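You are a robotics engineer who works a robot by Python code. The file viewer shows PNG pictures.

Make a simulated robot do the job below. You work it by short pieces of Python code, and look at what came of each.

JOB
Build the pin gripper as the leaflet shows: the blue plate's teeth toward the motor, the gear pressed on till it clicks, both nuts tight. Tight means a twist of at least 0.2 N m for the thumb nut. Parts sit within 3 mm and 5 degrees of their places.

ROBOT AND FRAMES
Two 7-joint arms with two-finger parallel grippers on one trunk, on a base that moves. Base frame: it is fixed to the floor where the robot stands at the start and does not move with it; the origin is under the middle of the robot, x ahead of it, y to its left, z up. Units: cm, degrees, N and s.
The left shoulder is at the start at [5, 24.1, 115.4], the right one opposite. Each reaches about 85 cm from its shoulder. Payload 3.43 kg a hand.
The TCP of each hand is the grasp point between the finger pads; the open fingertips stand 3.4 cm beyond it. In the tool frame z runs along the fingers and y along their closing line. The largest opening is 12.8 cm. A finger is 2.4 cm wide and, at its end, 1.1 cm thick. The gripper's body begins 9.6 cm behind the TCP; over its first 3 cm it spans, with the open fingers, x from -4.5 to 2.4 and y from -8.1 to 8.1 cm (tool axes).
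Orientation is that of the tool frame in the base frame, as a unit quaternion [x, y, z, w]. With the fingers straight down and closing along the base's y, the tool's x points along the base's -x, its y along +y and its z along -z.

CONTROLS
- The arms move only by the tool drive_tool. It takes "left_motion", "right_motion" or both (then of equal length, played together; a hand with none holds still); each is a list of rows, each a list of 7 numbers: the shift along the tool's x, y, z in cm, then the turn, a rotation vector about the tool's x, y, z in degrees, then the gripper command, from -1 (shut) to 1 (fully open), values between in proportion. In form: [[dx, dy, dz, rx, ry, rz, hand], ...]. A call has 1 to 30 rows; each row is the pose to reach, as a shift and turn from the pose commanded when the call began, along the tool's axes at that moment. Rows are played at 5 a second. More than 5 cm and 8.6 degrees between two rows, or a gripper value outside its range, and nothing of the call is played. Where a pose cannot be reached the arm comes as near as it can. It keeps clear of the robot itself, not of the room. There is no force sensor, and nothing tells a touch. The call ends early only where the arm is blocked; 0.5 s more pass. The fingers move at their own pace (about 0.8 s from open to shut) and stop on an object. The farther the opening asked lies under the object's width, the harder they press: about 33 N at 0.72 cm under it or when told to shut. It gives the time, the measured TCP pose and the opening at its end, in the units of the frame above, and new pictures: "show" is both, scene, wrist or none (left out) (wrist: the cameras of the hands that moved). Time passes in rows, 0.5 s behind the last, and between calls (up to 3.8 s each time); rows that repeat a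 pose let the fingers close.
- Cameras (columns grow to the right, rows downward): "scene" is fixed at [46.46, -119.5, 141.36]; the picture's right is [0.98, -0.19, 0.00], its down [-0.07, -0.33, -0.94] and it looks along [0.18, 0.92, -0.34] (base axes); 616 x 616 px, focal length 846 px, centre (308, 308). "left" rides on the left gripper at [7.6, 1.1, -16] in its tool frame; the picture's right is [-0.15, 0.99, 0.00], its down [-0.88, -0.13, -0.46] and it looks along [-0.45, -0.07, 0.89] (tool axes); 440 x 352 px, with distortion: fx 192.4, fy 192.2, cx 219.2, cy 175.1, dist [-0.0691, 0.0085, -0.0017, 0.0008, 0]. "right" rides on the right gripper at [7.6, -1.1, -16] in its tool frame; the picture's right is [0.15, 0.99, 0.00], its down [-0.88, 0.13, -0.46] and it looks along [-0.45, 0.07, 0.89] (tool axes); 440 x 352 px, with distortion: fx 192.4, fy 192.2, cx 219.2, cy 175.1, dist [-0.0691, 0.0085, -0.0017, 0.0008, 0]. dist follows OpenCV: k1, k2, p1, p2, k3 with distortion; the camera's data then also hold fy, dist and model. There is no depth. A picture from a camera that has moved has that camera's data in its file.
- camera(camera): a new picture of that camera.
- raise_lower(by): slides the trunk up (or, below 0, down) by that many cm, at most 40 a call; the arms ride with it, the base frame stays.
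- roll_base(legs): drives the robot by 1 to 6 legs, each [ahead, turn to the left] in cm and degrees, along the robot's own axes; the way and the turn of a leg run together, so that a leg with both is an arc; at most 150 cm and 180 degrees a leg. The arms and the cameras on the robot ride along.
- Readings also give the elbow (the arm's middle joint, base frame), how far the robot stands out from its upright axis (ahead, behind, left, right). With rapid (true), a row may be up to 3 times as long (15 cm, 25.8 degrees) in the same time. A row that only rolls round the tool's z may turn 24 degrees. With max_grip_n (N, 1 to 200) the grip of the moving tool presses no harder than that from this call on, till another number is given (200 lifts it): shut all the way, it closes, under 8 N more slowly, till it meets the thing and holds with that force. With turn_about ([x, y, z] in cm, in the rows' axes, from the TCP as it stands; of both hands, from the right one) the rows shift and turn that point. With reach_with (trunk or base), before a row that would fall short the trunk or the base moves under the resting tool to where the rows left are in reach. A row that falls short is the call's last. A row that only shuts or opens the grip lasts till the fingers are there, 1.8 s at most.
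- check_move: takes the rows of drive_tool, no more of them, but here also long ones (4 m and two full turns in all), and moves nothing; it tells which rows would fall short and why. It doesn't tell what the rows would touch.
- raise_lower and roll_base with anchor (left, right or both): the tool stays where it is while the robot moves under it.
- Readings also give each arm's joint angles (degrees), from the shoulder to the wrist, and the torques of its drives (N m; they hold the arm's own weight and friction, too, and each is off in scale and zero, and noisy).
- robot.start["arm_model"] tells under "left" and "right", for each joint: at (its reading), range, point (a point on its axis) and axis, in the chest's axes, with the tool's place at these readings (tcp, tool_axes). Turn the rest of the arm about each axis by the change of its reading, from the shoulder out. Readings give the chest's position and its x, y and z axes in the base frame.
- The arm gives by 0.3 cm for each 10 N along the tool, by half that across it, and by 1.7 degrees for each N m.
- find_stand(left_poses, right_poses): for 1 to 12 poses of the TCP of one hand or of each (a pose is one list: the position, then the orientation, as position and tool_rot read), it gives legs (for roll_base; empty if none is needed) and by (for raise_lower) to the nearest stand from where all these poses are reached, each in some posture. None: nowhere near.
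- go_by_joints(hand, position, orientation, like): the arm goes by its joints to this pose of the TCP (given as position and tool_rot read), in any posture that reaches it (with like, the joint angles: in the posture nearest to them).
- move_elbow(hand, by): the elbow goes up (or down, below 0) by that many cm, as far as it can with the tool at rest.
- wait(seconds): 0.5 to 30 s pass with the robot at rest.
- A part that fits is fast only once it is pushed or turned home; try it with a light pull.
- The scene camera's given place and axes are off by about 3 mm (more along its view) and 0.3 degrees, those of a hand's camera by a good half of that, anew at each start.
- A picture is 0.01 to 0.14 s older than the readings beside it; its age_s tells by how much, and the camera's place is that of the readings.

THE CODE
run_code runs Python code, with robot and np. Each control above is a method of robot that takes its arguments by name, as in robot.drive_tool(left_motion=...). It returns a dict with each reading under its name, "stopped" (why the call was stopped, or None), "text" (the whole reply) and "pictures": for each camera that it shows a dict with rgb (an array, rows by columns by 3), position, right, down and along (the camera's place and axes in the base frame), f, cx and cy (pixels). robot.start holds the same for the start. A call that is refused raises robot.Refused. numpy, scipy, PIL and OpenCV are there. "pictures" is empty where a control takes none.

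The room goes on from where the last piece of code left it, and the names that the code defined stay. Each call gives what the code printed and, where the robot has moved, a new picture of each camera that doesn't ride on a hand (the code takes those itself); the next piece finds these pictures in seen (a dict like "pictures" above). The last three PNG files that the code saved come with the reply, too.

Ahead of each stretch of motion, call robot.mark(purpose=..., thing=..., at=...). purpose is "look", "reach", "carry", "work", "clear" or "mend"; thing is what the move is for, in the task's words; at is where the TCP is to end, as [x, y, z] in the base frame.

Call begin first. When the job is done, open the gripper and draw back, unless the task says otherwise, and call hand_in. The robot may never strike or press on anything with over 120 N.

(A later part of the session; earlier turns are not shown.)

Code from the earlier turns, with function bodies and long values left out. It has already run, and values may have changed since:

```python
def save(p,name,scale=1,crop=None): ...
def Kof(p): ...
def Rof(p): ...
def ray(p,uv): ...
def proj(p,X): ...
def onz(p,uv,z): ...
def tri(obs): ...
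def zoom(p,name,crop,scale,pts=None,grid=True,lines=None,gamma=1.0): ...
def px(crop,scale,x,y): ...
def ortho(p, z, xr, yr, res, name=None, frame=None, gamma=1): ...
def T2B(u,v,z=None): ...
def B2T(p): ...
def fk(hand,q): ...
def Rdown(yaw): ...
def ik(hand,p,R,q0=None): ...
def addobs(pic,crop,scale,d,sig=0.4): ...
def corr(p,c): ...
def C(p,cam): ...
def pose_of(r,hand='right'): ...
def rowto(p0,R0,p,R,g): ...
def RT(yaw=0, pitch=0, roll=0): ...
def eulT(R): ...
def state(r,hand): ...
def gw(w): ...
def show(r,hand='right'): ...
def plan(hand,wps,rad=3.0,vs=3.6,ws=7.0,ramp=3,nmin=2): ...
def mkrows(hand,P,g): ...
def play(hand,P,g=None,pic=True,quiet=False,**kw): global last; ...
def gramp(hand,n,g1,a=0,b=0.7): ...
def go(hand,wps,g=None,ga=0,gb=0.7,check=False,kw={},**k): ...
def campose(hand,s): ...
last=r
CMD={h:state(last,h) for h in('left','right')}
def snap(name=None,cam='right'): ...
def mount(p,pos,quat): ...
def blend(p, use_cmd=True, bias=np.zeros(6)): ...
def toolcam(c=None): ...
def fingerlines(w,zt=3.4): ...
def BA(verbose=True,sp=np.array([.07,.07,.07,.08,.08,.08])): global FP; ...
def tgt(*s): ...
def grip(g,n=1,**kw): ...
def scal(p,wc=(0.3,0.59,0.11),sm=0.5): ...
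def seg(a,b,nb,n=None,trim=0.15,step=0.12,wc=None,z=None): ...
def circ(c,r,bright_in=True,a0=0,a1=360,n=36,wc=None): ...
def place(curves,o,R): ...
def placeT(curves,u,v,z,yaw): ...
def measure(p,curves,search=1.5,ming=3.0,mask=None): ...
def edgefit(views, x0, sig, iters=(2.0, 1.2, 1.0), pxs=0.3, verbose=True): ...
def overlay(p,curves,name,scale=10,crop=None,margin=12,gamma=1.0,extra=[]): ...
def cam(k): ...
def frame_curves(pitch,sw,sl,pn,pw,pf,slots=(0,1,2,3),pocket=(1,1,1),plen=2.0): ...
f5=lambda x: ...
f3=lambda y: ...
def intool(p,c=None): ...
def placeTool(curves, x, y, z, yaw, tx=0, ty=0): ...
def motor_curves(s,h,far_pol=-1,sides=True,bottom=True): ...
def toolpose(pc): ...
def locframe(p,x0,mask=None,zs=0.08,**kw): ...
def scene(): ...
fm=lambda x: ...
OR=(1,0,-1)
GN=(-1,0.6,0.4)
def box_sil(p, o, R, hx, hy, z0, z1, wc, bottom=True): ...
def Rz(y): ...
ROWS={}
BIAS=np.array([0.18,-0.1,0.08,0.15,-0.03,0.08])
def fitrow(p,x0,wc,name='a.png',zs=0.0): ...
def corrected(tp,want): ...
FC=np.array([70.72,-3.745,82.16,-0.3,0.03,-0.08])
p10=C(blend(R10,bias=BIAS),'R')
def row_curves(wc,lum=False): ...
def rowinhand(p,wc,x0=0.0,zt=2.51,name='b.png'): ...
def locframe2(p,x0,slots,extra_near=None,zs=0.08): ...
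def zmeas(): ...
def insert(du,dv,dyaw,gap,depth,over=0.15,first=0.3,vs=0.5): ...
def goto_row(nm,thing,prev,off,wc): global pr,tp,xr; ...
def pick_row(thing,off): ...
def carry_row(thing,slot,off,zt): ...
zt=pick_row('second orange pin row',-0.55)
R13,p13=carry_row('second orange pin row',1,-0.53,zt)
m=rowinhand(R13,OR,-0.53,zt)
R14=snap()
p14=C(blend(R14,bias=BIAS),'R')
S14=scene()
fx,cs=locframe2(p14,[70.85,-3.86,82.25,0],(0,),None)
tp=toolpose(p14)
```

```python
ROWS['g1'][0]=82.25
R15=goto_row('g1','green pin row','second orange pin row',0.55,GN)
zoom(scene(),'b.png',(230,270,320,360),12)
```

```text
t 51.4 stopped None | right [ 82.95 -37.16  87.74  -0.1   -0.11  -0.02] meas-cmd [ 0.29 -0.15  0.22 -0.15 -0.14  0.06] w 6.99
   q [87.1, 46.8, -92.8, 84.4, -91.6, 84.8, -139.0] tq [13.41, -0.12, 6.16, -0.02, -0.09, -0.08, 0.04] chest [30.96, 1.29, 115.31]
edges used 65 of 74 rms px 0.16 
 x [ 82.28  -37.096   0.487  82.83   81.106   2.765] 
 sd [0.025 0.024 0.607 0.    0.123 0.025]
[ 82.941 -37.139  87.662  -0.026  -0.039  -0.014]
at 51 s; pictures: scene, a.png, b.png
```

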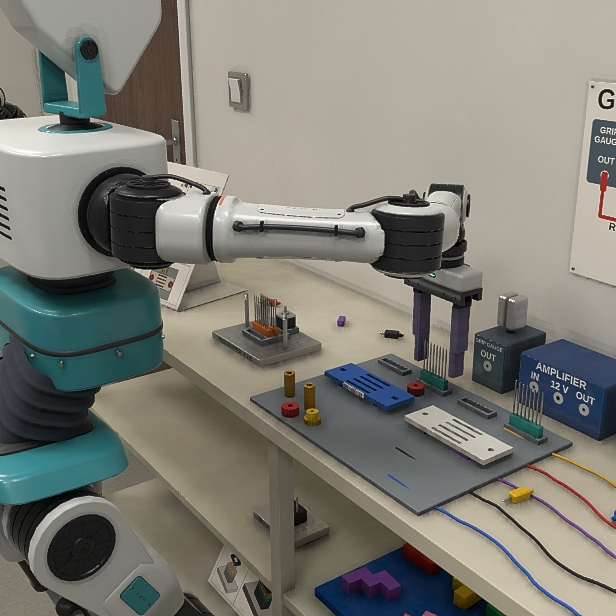

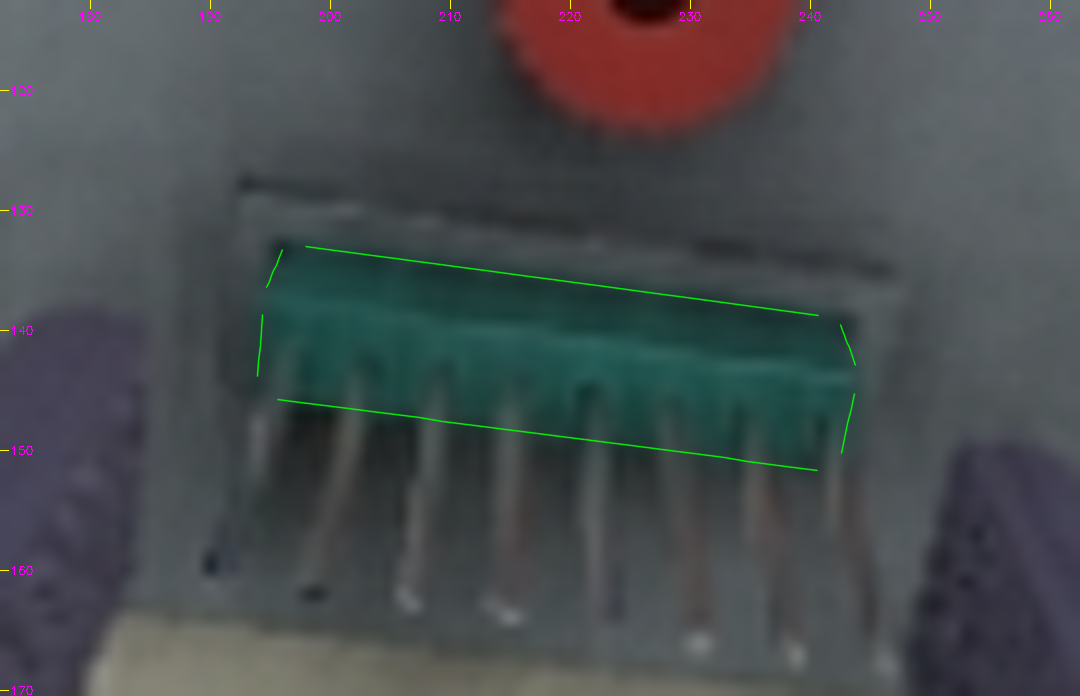

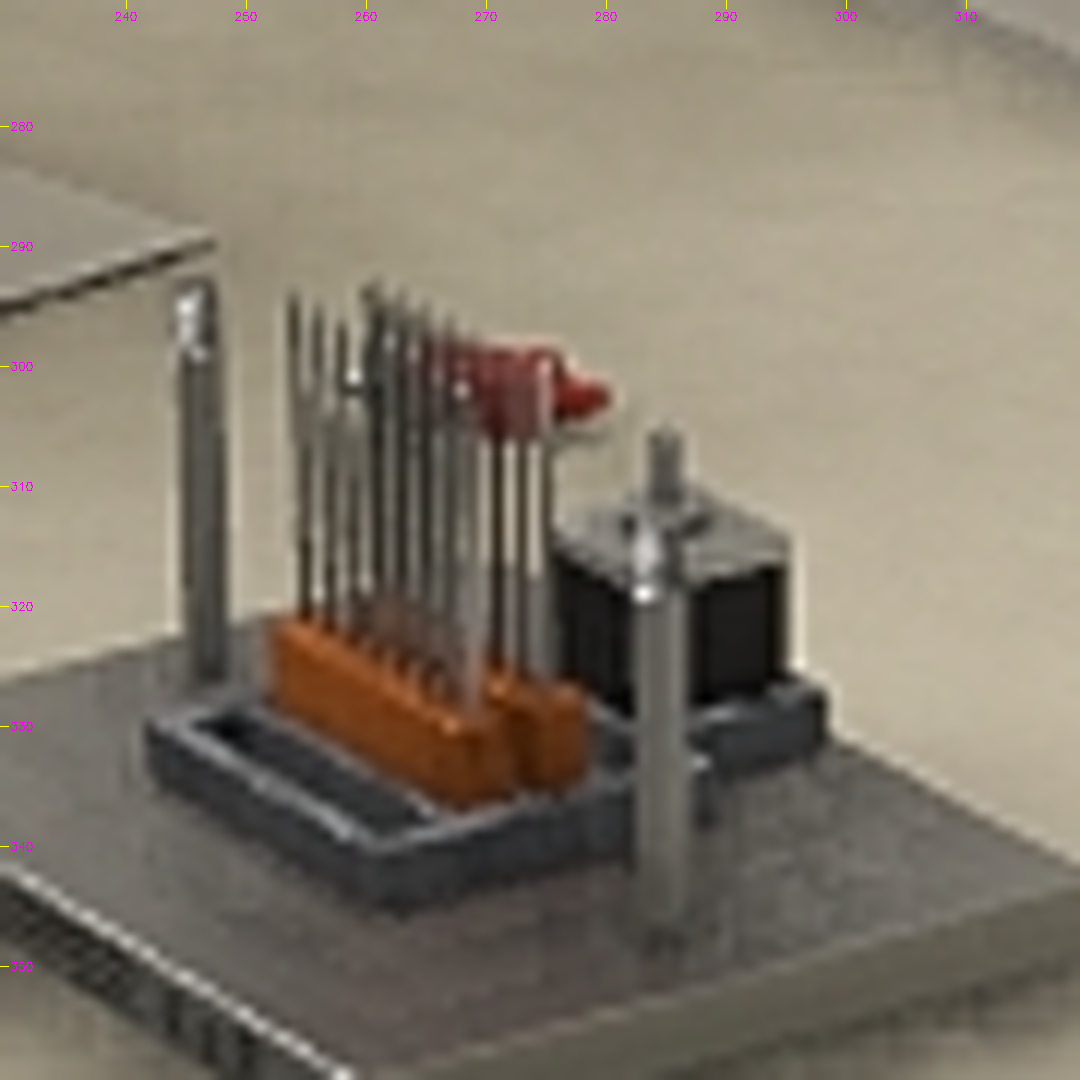

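```python
zt=pick_row('green pin row',0.55)
assert 5.3<last['right_gripper_width']<5.7
R16a=snap()
t=intool(R16a)
f=lambda x:(t,placeTool([seg((0.5,-2.8,0),(0.5,2.8,0),(-1,0,0),n=30,trim=0.5,wc=GN),seg((-0.5,-2.8,-1.7),(-0.5,2.8,-1.7),(1,0,0),n=30,trim=0.5,wc=GN)],x[0],0.01,zt,x[1]))
mg=edgefit([(f,None)],[0.55,0],[1,2]); 
R16,p16=carry_row('green pin row',3,mg[0],zt)
fx,cs=locframe2(p16,[70.85,-3.86,82.25,0],(0,),None)
m=rowinhand(R16,GN,mg[0],zt)
tp=toolpose(p16);print('tool',tp)
print('err',fx[0]+2.1+m[0]-tp[0],fx[1]-0.01-tp[1],'gap',tp[2]-2.4-zt-fx[2],'yaw',fx[3]-m[2]-tp[3])
overlay(p16,cs,'a.png',crop=(160,85,280,190),scale=9); zoom(scene(),'c.png',(230,270,320,360),12)
```

```text
t 53.4 stopped None | right [ 82.76 -37.09  85.47   0.71  -0.22  -0.05] meas-cmd [ 0.21 -0.12  0.28  0.15 -0.29  0.02] w 5.48
   q [84.8, 46.6, -93.5, 84.3, -93.0, 82.3, -139.6] tq [13.77, 0.43, 6.47, 0.1, -0.05, -0.01, -0.03] chest [30.96, 1.3, 115.31]
at grasp [ 82.743 -37.065  85.384   0.729  -0.09    0.013]
edges used 53 of 60 rms px 0.12 
 x [ 0.526 -0.444] 
 sd [0.014 0.555]
t 57.3 stopped None | right [73.43 -3.91 88.13 -0.46 -0.02  0.11] meas-cmd [ 0.13 -0.15  0.27 -0.16 -0.05  0.19] w 5.48
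   q [88.4, 2.6, -94.8, 79.1, -90.6, 84.9, -99.9] tq [13.96, -0.53, 6.73, -0.25, -0.02, -0.05, -0.07] chest [31.04, 1.3, 115.33]
edges used 62 of 62 rms px 0.15 
 x [70.875 -3.87  82.241 -0.065] 
 sd [0.013 0.025 0.072 0.358]
chan (-1, 0.6, 0.4) x,zt,yaw,tilt [0.512 2.554 0.34  5.534] bottom centre x 0.7407853579445323
   no tilt [ 0.551  2.554 -1.327]
chan (0, 0.7, 0.3) x,zt,yaw,tilt [0.545 2.554 0.119 3.902] bottom centre x 0.706679532805353
   no tilt [0.645 2.554 0.776]
tool [73.457 -3.899 87.973 -0.313  0.036  0.087]
err 0.1639486685290592 0.019236683629524354 gap 0.779207472934587 yaw -0.5279508735382779
at 57 s; pictures: scene, b.png, a.png, c.png
```

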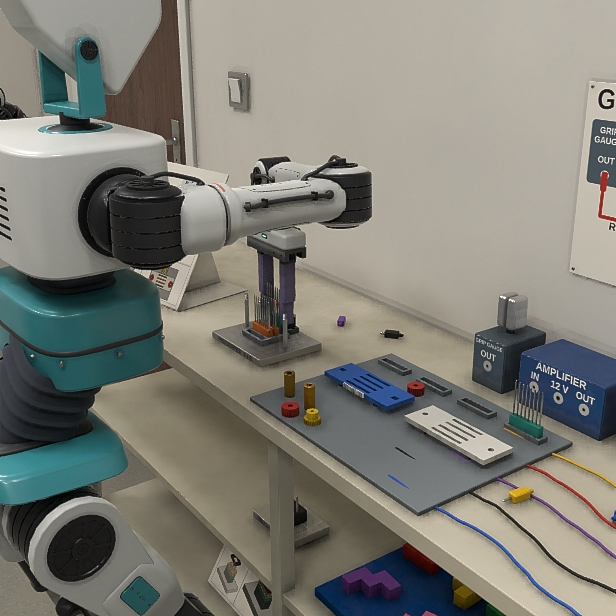

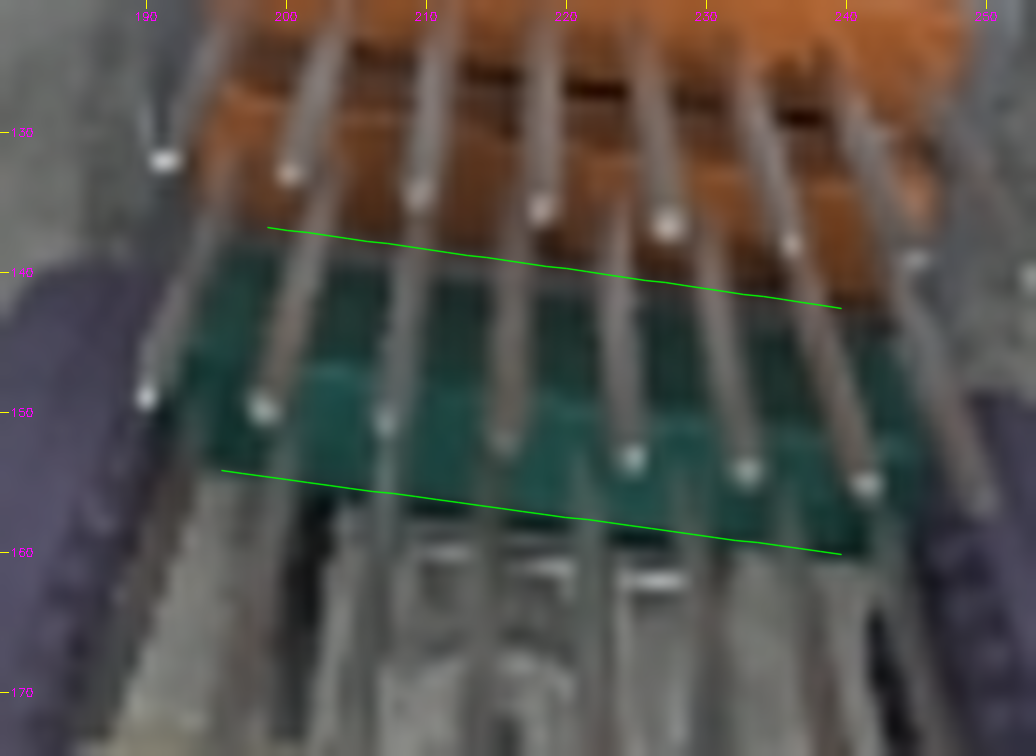

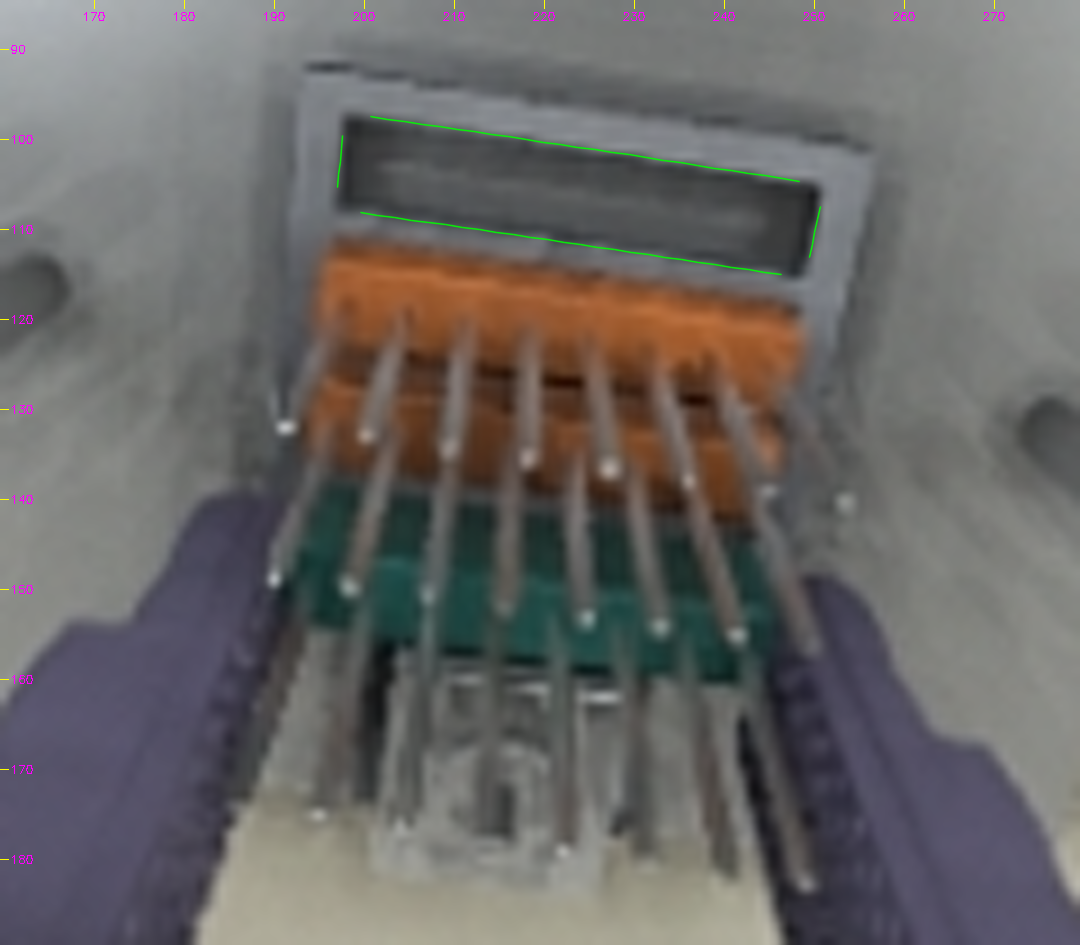

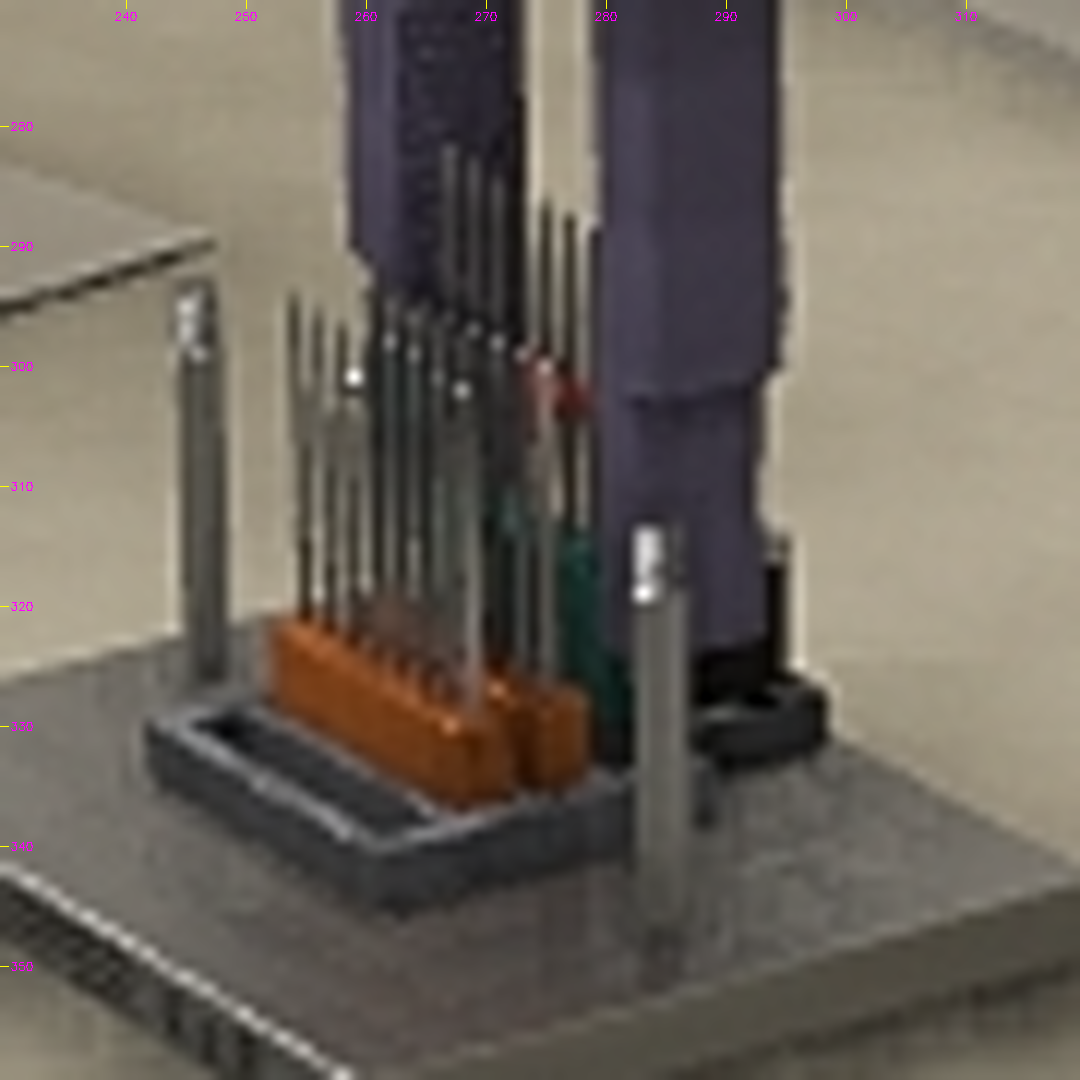

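```python
ok=insert(0.025,0.02,0.3,0.78,1.0)
R17=snap();p17=C(blend(R17,bias=BIAS),'R');S17=scene()
fx,cs=locframe2(p17,[70.85,-3.86,82.25,0],(0,),None);tp=toolpose(p17);print(tp,'below rim',fx[2]-(tp[2]-2.4-zt))
zoom(R17,'a.png',(160,90,280,200),9);zoom(S17,'b.png',(230,270,320,360),12)
```

```text
t 58.3 stopped None | right [73.47 -3.82 86.96  0.01 -0.02  0.11] meas-cmd [ 0.15 -0.08  0.18  0.01 -0.05  0.19] w 5.48
   q [87.4, 2.5, -95.5, 78.7, -91.4, 83.9, -100.6] tq [14.22, -0.69, 6.52, -0.15, -0.09, -0.1, 0.01] chest [31.04, 1.3, 115.33]
lag at entry -0.09
t 59.1 stopped None | right [73.53 -3.92 86.24  0.01  0.    0.  ] meas-cmd [ 0.21 -0.18  0.31  0.01 -0.03  0.08] w 5.48
   q [86.8, 2.3, -95.9, 78.4, -91.8, 83.4, -100.7] tq [13.18, -0.74, 5.11, -0.33, -0.16, -0.13, -0.04] chest [31.02, 1.29, 115.34]
went down 1.89 of 1.93; below rim 1.11
edges used 62 of 62 rms px 0.13 
 x [70.88  -3.853 82.193 -0.273] 
 sd [0.017 0.024 0.108 0.323]
[73.527 -3.87  86.131  0.137  0.015  0.022] below rim 1.0158730307342978
at 59 s; pictures: scene, a.png, b.png
```

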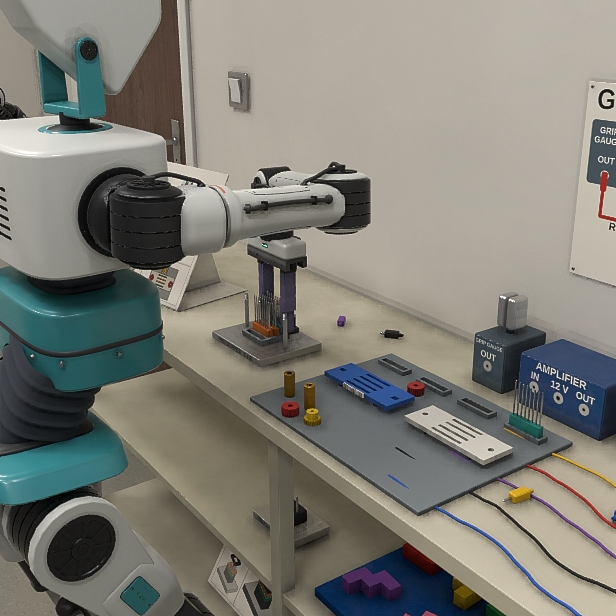

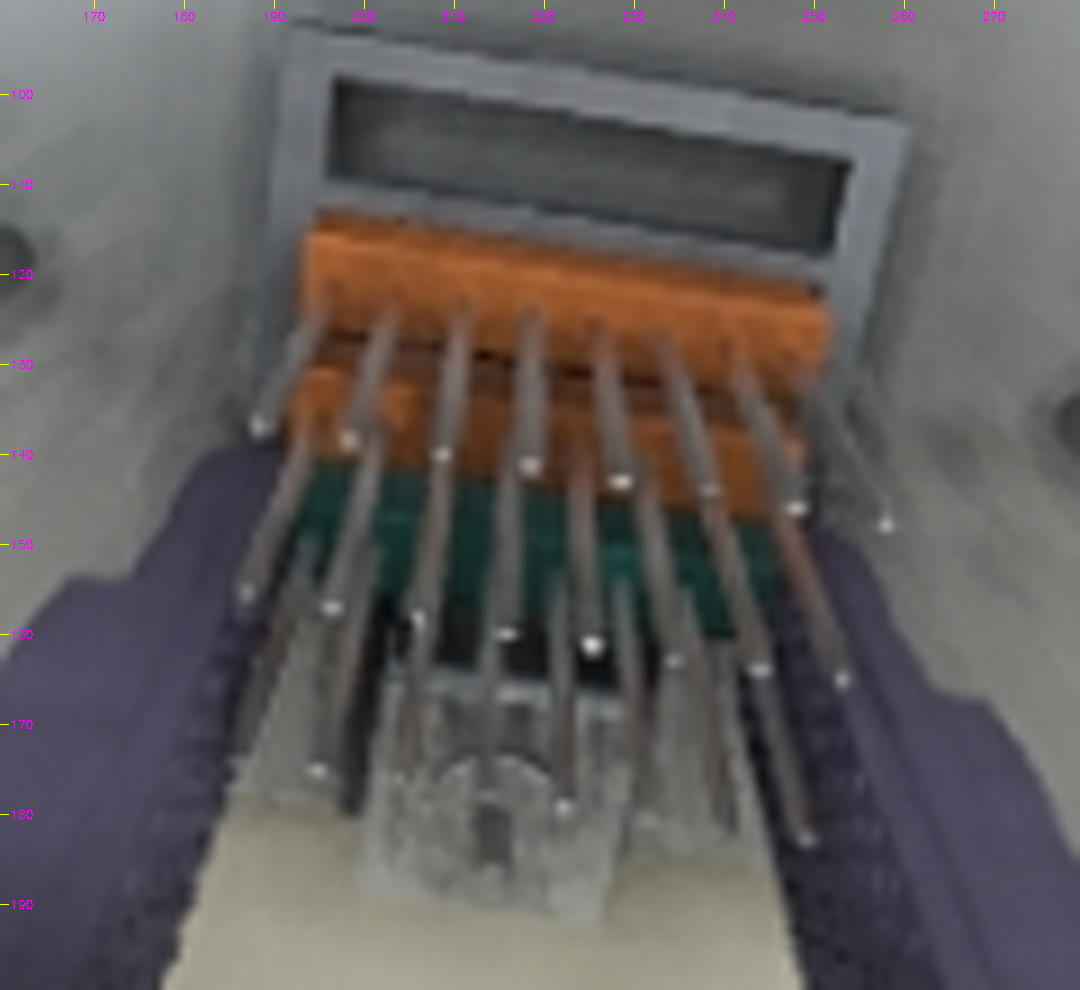

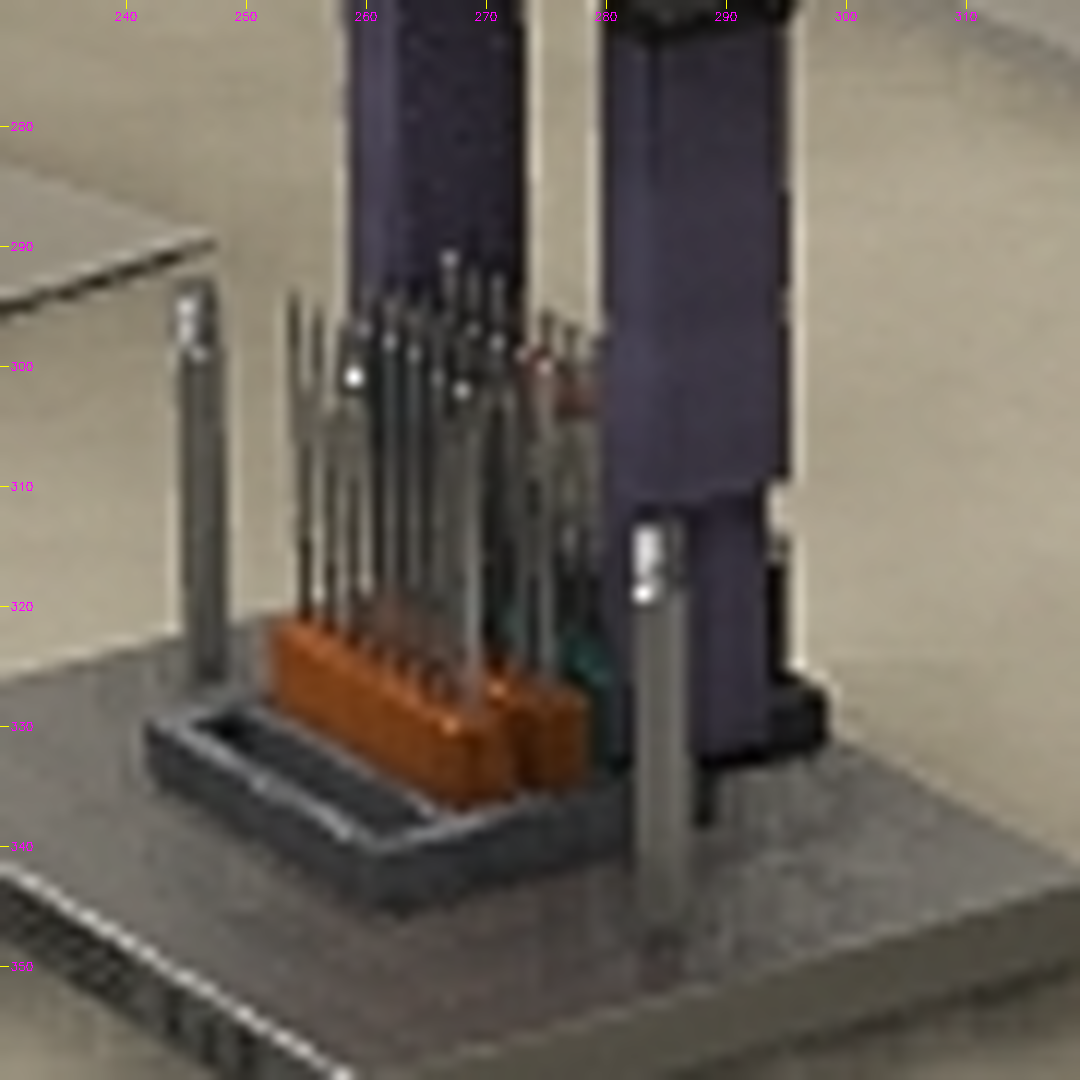

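```python
ROWS['g2'][0]=82.4;ROWS['g2'][1]=-56.36
c=CMD['right']
P=go('right',[(c[0],c[1],95),tgt(81.9,-56.38,95,0.2,0,0),tgt(81.9,-56.38,85.3,0.2,0,0)],rad=2,check=True)
```

```text
22 rows; every row is in reach
at 59 s; pictures: scene
```

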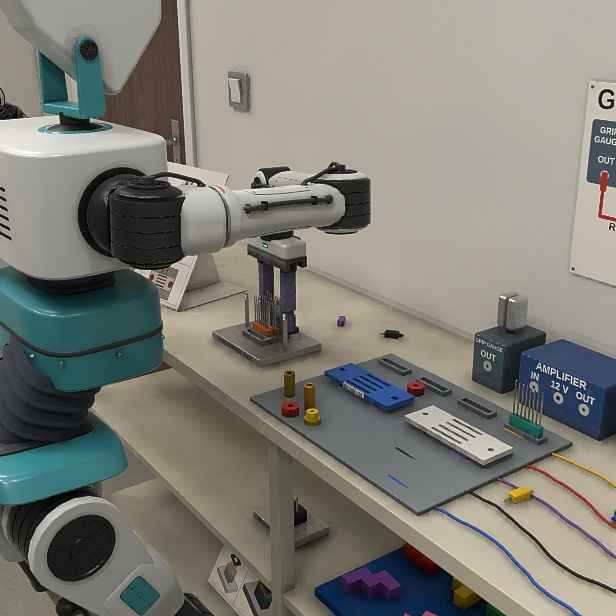

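```python
R18=goto_row('g2','second green pin row','green pin row',-0.55,GN)
zoom(scene(),'b.png',(230,270,320,360),12)
# outer rim of the frame, learnt from the pictures in which the slots were seen
def rim_curves(on,os,L=1.6):
    return [seg((-on,-os,0),(-on,os,0),(1,0,0),n=30,trim=0.3)]+[seg((-on,s*os,0),(-on+L,s*os,0),(0,-s,0),n=10,trim=0.2) for s in(-1,1)]
for p,sl in((p10,(0,1)),(p13,(0,)),(p14,(0,)),(p16,(0,))):
    def f(x): return p,placeT(frame_curves(1.4,1.1,5.72,3.0,1.447,5.9,slots=sl,pocket=(0,0,0))+rim_curves(x[4],x[5],1.2),*x[:4])
    edgefit([(f,None)],[70.87,-3.85,82.25,0,3.15,3.35],[1,1,.08,2,.3,.3],iters=(1.3,1,1))
```

```text
t 64.8 stopped None | right [ 81.86 -56.42  87.65   0.24  -0.22  -0.05] meas-cmd [ 0.15 -0.14  0.13  0.19 -0.25  0.03] w 6.98
   q [86.5, 63.2, -92.8, 73.0, -89.9, 83.8, -167.3] tq [11.99, 1.47, 6.22, 0.13, -0.05, -0.08, 0.05] chest [30.94, 1.36, 115.54]
edges used 71 of 74 rms px 0.17 
 x [ 82.385 -56.419   0.392  82.83   81.159   2.774] 
 sd [0.021 0.021 0.533 0.    0.082 0.021]
[ 81.883 -56.405  87.64    0.167  -0.077  -0.065]
edges used 174 of 174 rms px 0.16 
 x [70.897 -3.841 82.219 -0.131  3.1    3.41 ] 
 sd [0.02  0.014 0.076 0.223 0.016 0.022]
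edges used 112 of 112 rms px 0.14 
 x [70.853 -3.885 82.261 -0.095  3.091  3.398] 
 sd [0.025 0.019 0.076 0.295 0.018 0.02 ]
edges used 106 of 112 rms px 0.17 
 x [70.882 -3.777 82.217  0.106  3.099  3.398] 
 sd [0.035 0.021 0.102 0.294 0.018 0.025]
edges used 112 of 112 rms px 0.15 
 x [70.875 -3.86  82.241  0.117  3.073  3.399] 
 sd [0.013 0.017 0.072 0.27  0.016 0.02 ]
at 65 s; pictures: scene, a.png, b.png
```

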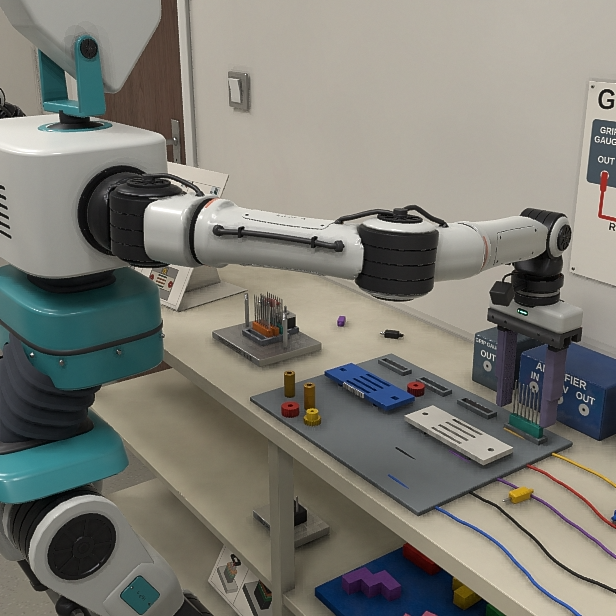

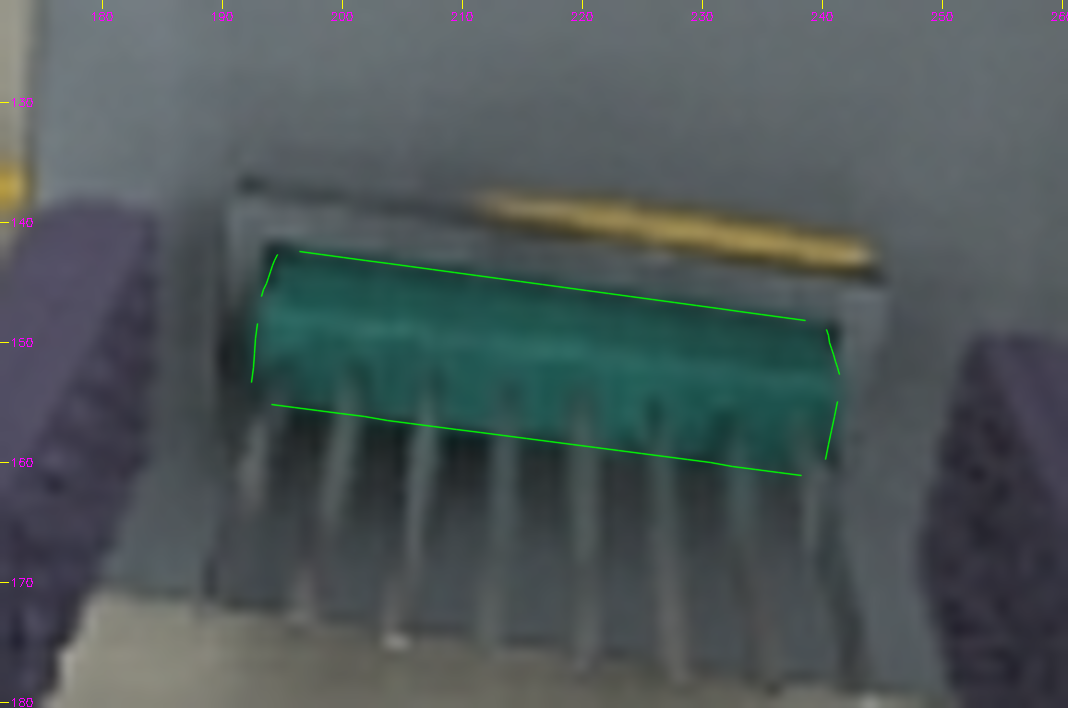

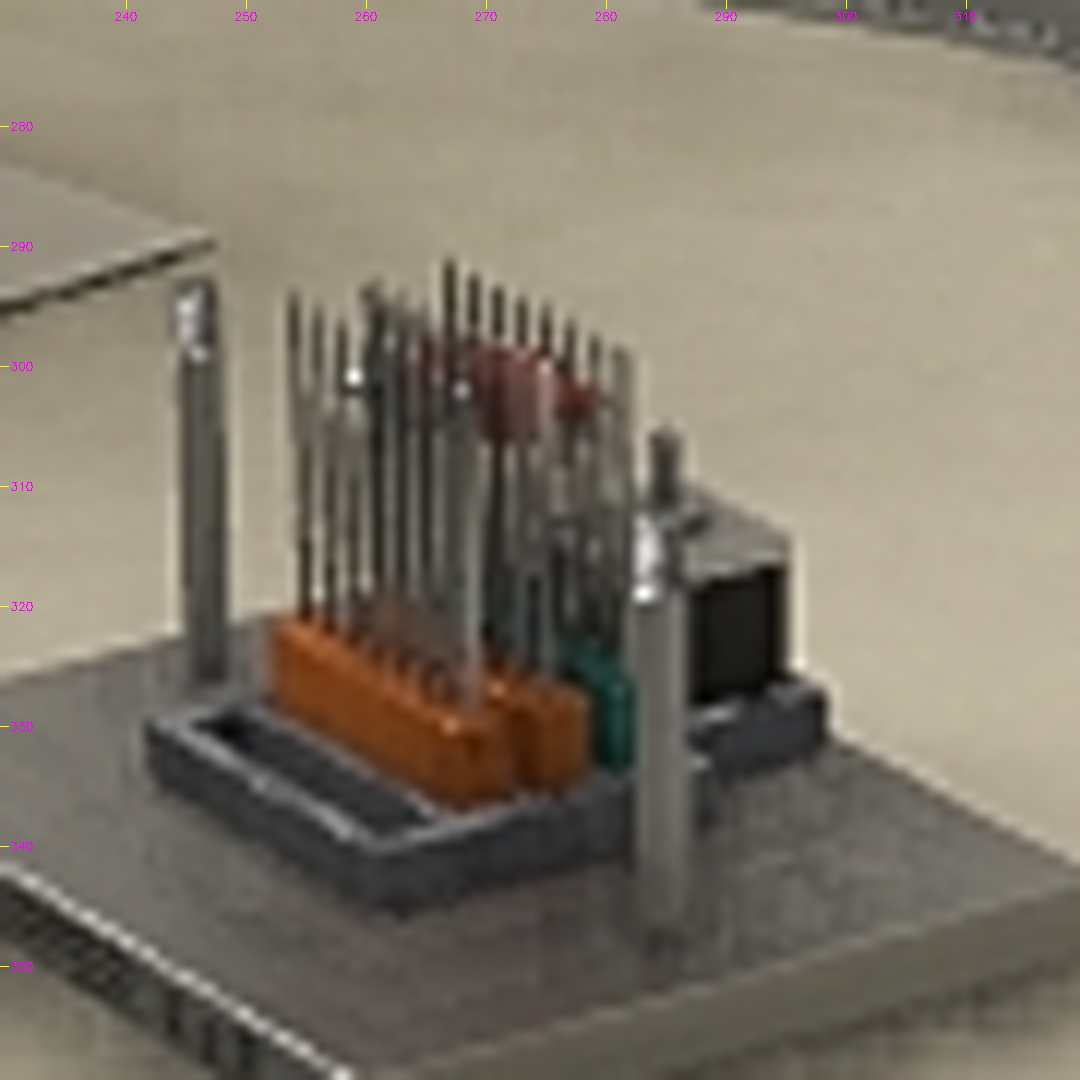

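```python
zt=pick_row('second green pin row',-0.55)
assert 5.3<last['right_gripper_width']<5.7
R19a=snap()
t=intool(R19a)
f=lambda x:(t,placeTool([seg((0.5,-2.8,0),(0.5,2.8,0),(-1,0,0),n=30,trim=0.5,wc=GN),seg((-0.5,-2.8,-1.7),(-0.5,2.8,-1.7),(1,0,0),n=30,trim=0.5,wc=GN)],x[0],0.01,zt,x[1]))
mg=edgefit([(f,None)],[-0.55,0],[1,2]); 
FC[:2]=[70.69,-3.75]; FC[3]=-0.15
R19,p19=carry_row('second green pin row',0,mg[0]-0.02,zt+0.55)
m=rowinhand(R19,GN,mg[0],zt)
tp=toolpose(p19);print('tool',tp)
zoom(R19,'a.png',(140,100,300,210),7); zoom(scene(),'c.png',(230,270,320,360),12)
```

```text
t 66.9 stopped None | right [ 81.85 -56.47  85.27   0.24  -0.22  -0.05] meas-cmd [ 0.18 -0.18  0.06 -0.04 -0.33 -0.03] w 5.49
   q [83.9, 62.8, -93.2, 72.3, -90.2, 80.9, -167.4] tq [11.66, 1.19, 6.07, -0.05, -0.08, 0.0, -0.01] chest [30.94, 1.36, 115.54]
at grasp [ 81.872 -56.403  85.246   0.313  -0.063  -0.063]
edges used 55 of 60 rms px 0.12 
 x [-0.478  0.466] 
 sd [0.012 0.505]
t 71.7 stopped None | right [68.19 -3.85 88.4   0.13 -0.22 -0.05] meas-cmd [ 0.1  -0.1   0.12  0.28 -0.25  0.03] w 5.49
   q [89.5, 4.0, -95.3, 90.7, -90.6, 84.8, -90.2] tq [13.02, -0.14, 6.55, 0.05, -0.05, -0.06, 0.04] chest [30.86, 1.23, 115.28]
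chan (-1, 0.6, 0.4) x,zt,yaw,tilt [-0.48   2.416  0.422 -1.982] bottom centre x -0.563442655786928
   no tilt [-0.539  2.416  0.344]
chan (0, 0.7, 0.3) x,zt,yaw,tilt [-0.478  2.416  0.33  -1.846] bottom centre x -0.555365219983999
   no tilt [-0.54   2.416  0.027]
tool [68.255 -3.863 88.355  0.088 -0.079 -0.066]
at 72 s; pictures: scene, b.png, a.png, c.png
```

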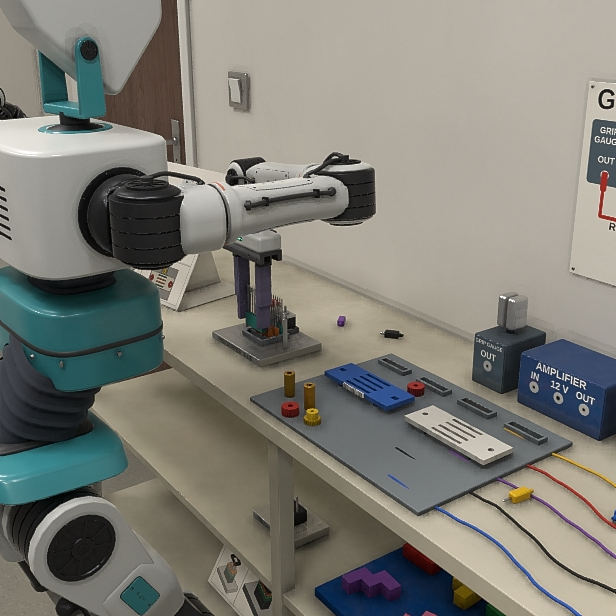

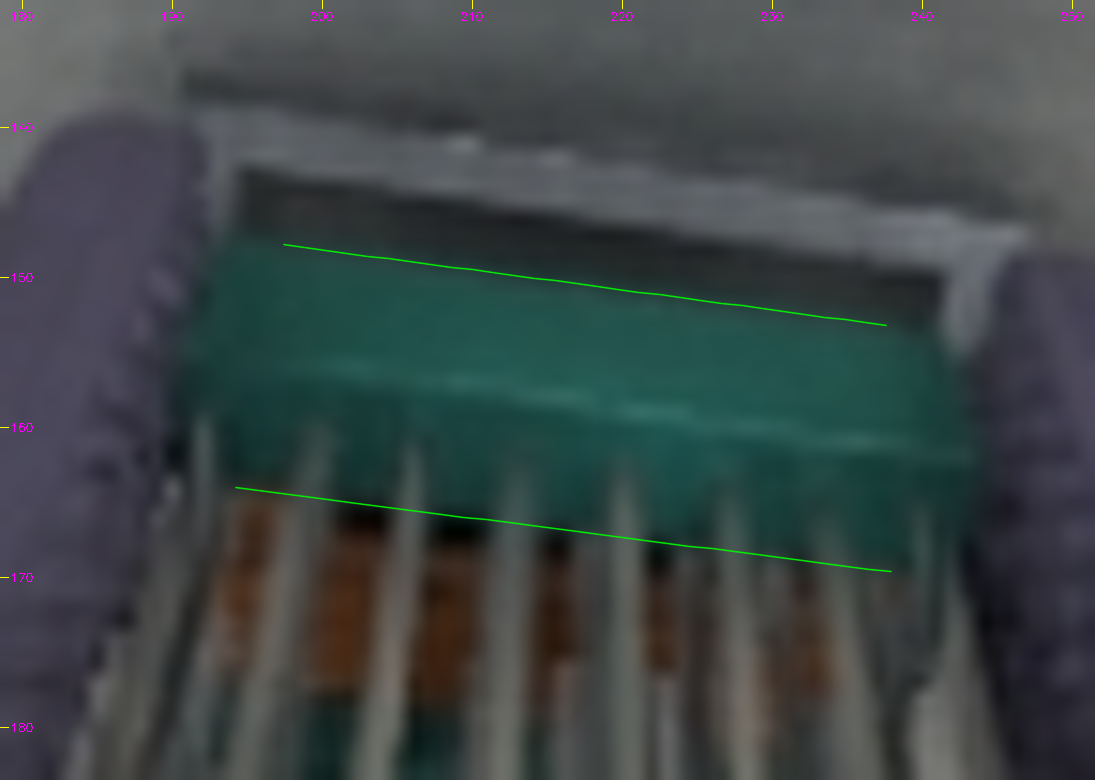

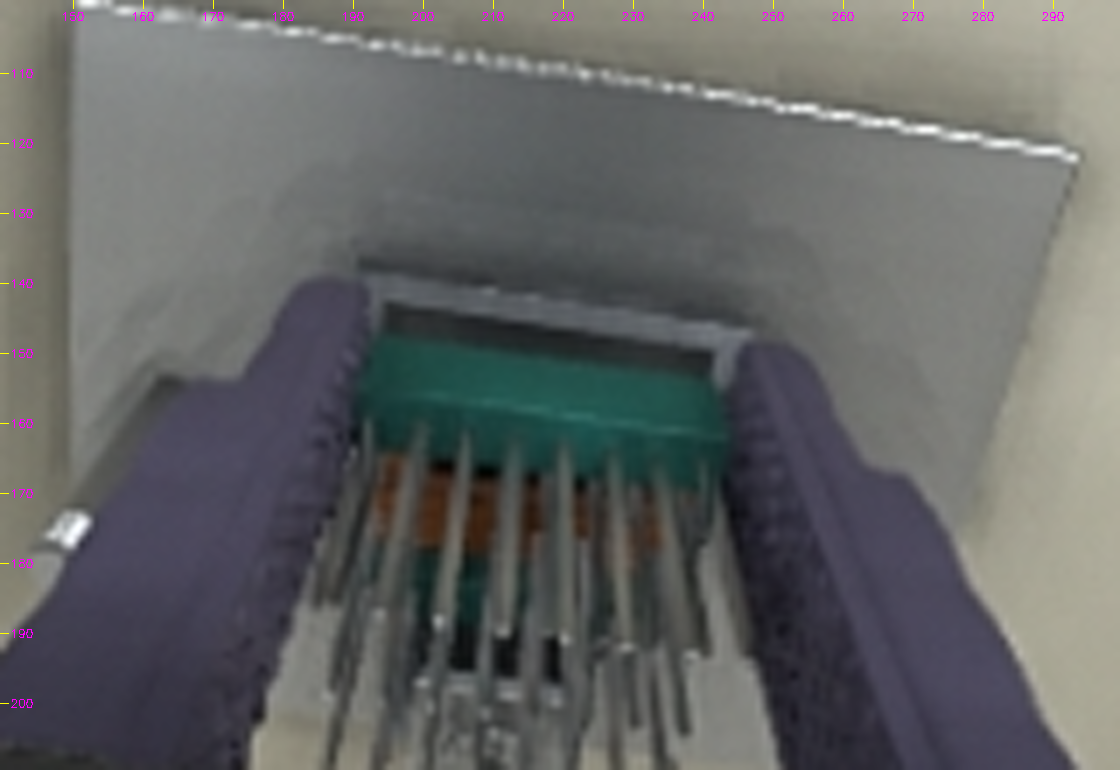

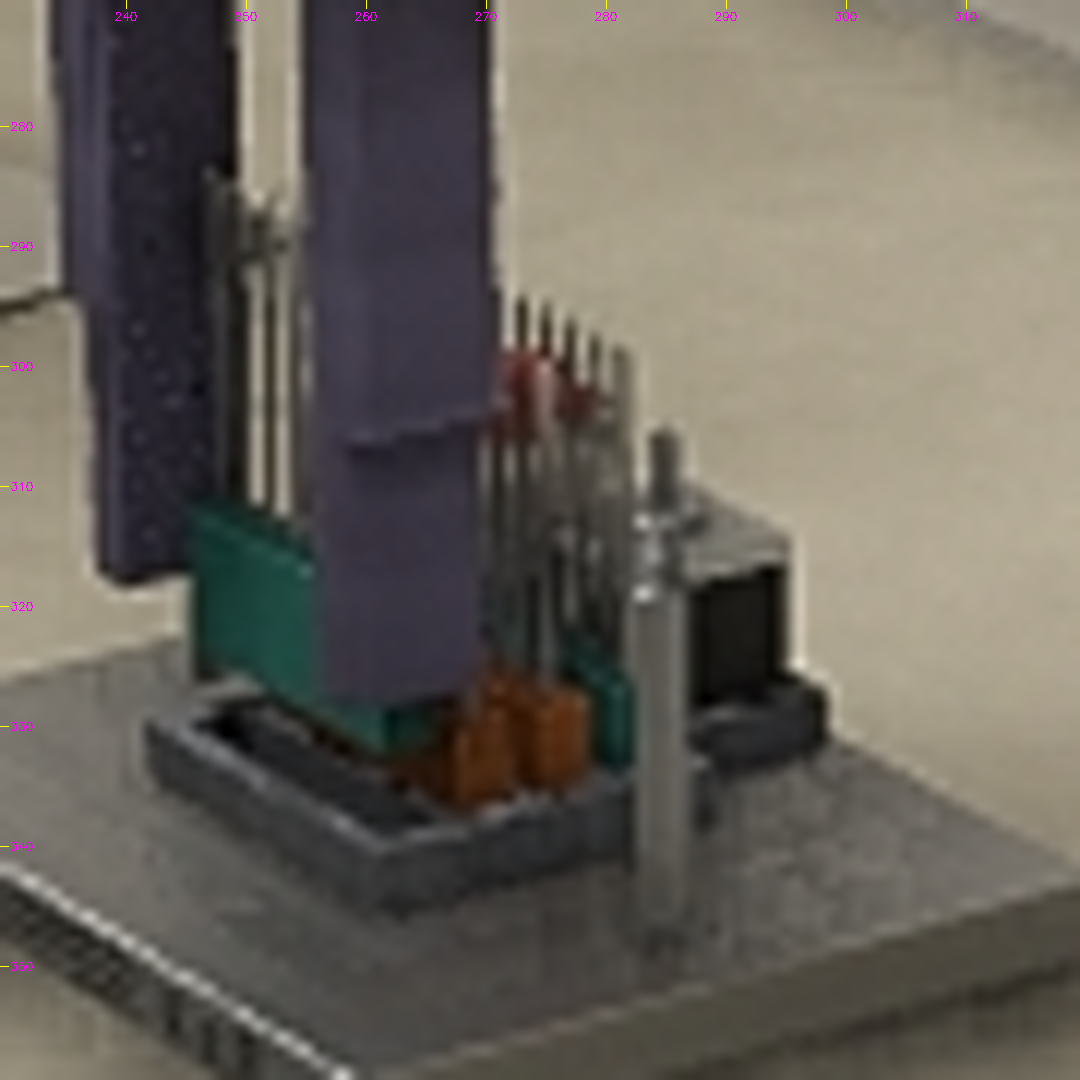

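```python
def f(x):
    a=-2.65
    cs=[seg((-3.095,-3.3,0),(-3.095,3.3,0),(1,0,0),n=30,trim=0.3),seg((a,-2.86,0),(a,2.86,0),(-1,0,0),trim=0.3,n=26)]+[seg((a,s*2.86,0),(a+0.55,s*2.86,0),(0,s,0),n=6,trim=0.15) for s in(-1,1)]
    return p19,placeT(cs,*x)
fx=edgefit([(f,None)],[70.87,-3.85,82.24,0],[1,1,.06,2],iters=(1.3,1,1))
print('err',fx[0]-2.1-0.53-tp[0],fx[1]-0.01-tp[1],'gap',tp[2]-2.4-zt-fx[2],'yaw',fx[3]-0.25-tp[3])
overlay(*f(fx),'a.png')
```

```text
edges used 68 of 68 rms px 0.18 
 x [70.854 -3.819 82.244 -0.46 ] 
 sd [0.022 0.027 0.057 0.395]
err -0.031070394195253925 0.0333668055862093 gap 1.295041365077438 yaw -0.7974026821690028
at 72 s; pictures: a.png
```

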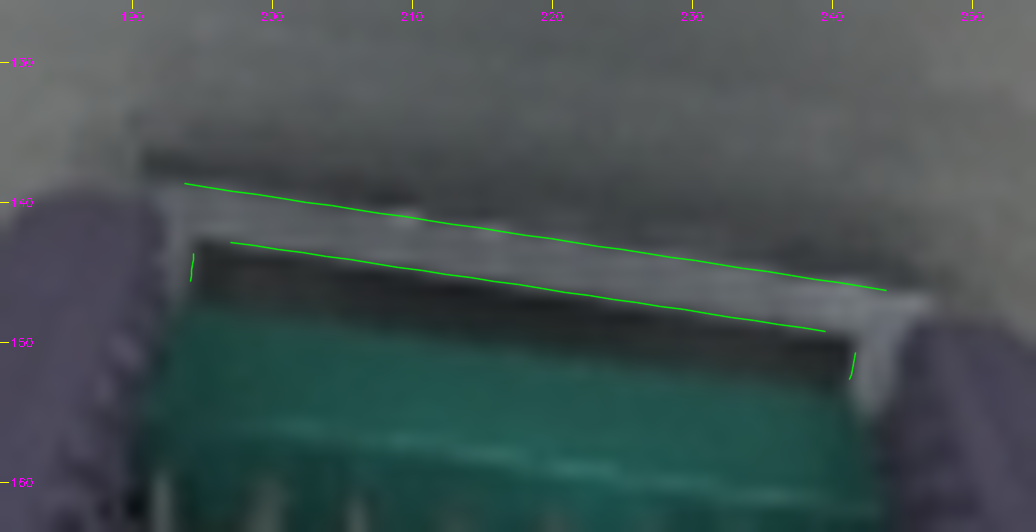

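```python
ok=insert(-0.03,0.025,-0.3,1.3,1.0)
R20=snap();p20=C(blend(R20,bias=BIAS),'R');S20=scene()
tp=toolpose(p20);print(tp,'below rim',82.23-(tp[2]-2.4-zt))
zoom(R20,'a.png',(160,100,280,210),9);zoom(S20,'b.png',(230,270,320,360),12)
```

```text
t 73.1 stopped None | right [68.11 -3.79 87.04 -0.23 -0.18 -0.27] meas-cmd [ 0.04 -0.06  0.36  0.22 -0.21 -0.19] w 5.49
   q [88.2, 3.7, -96.6, 90.3, -92.0, 83.5, -89.7] tq [13.09, 0.45, 6.38, -0.24, -0.11, -0.13, 0.01] chest [30.85, 1.23, 115.28]
lag at entry 0.24
[68.221 -3.772 86.895 -0.281 -0.097 -0.166] below rim 0.15063945172545345
at 73 s; pictures: scene, a.png, b.png
```

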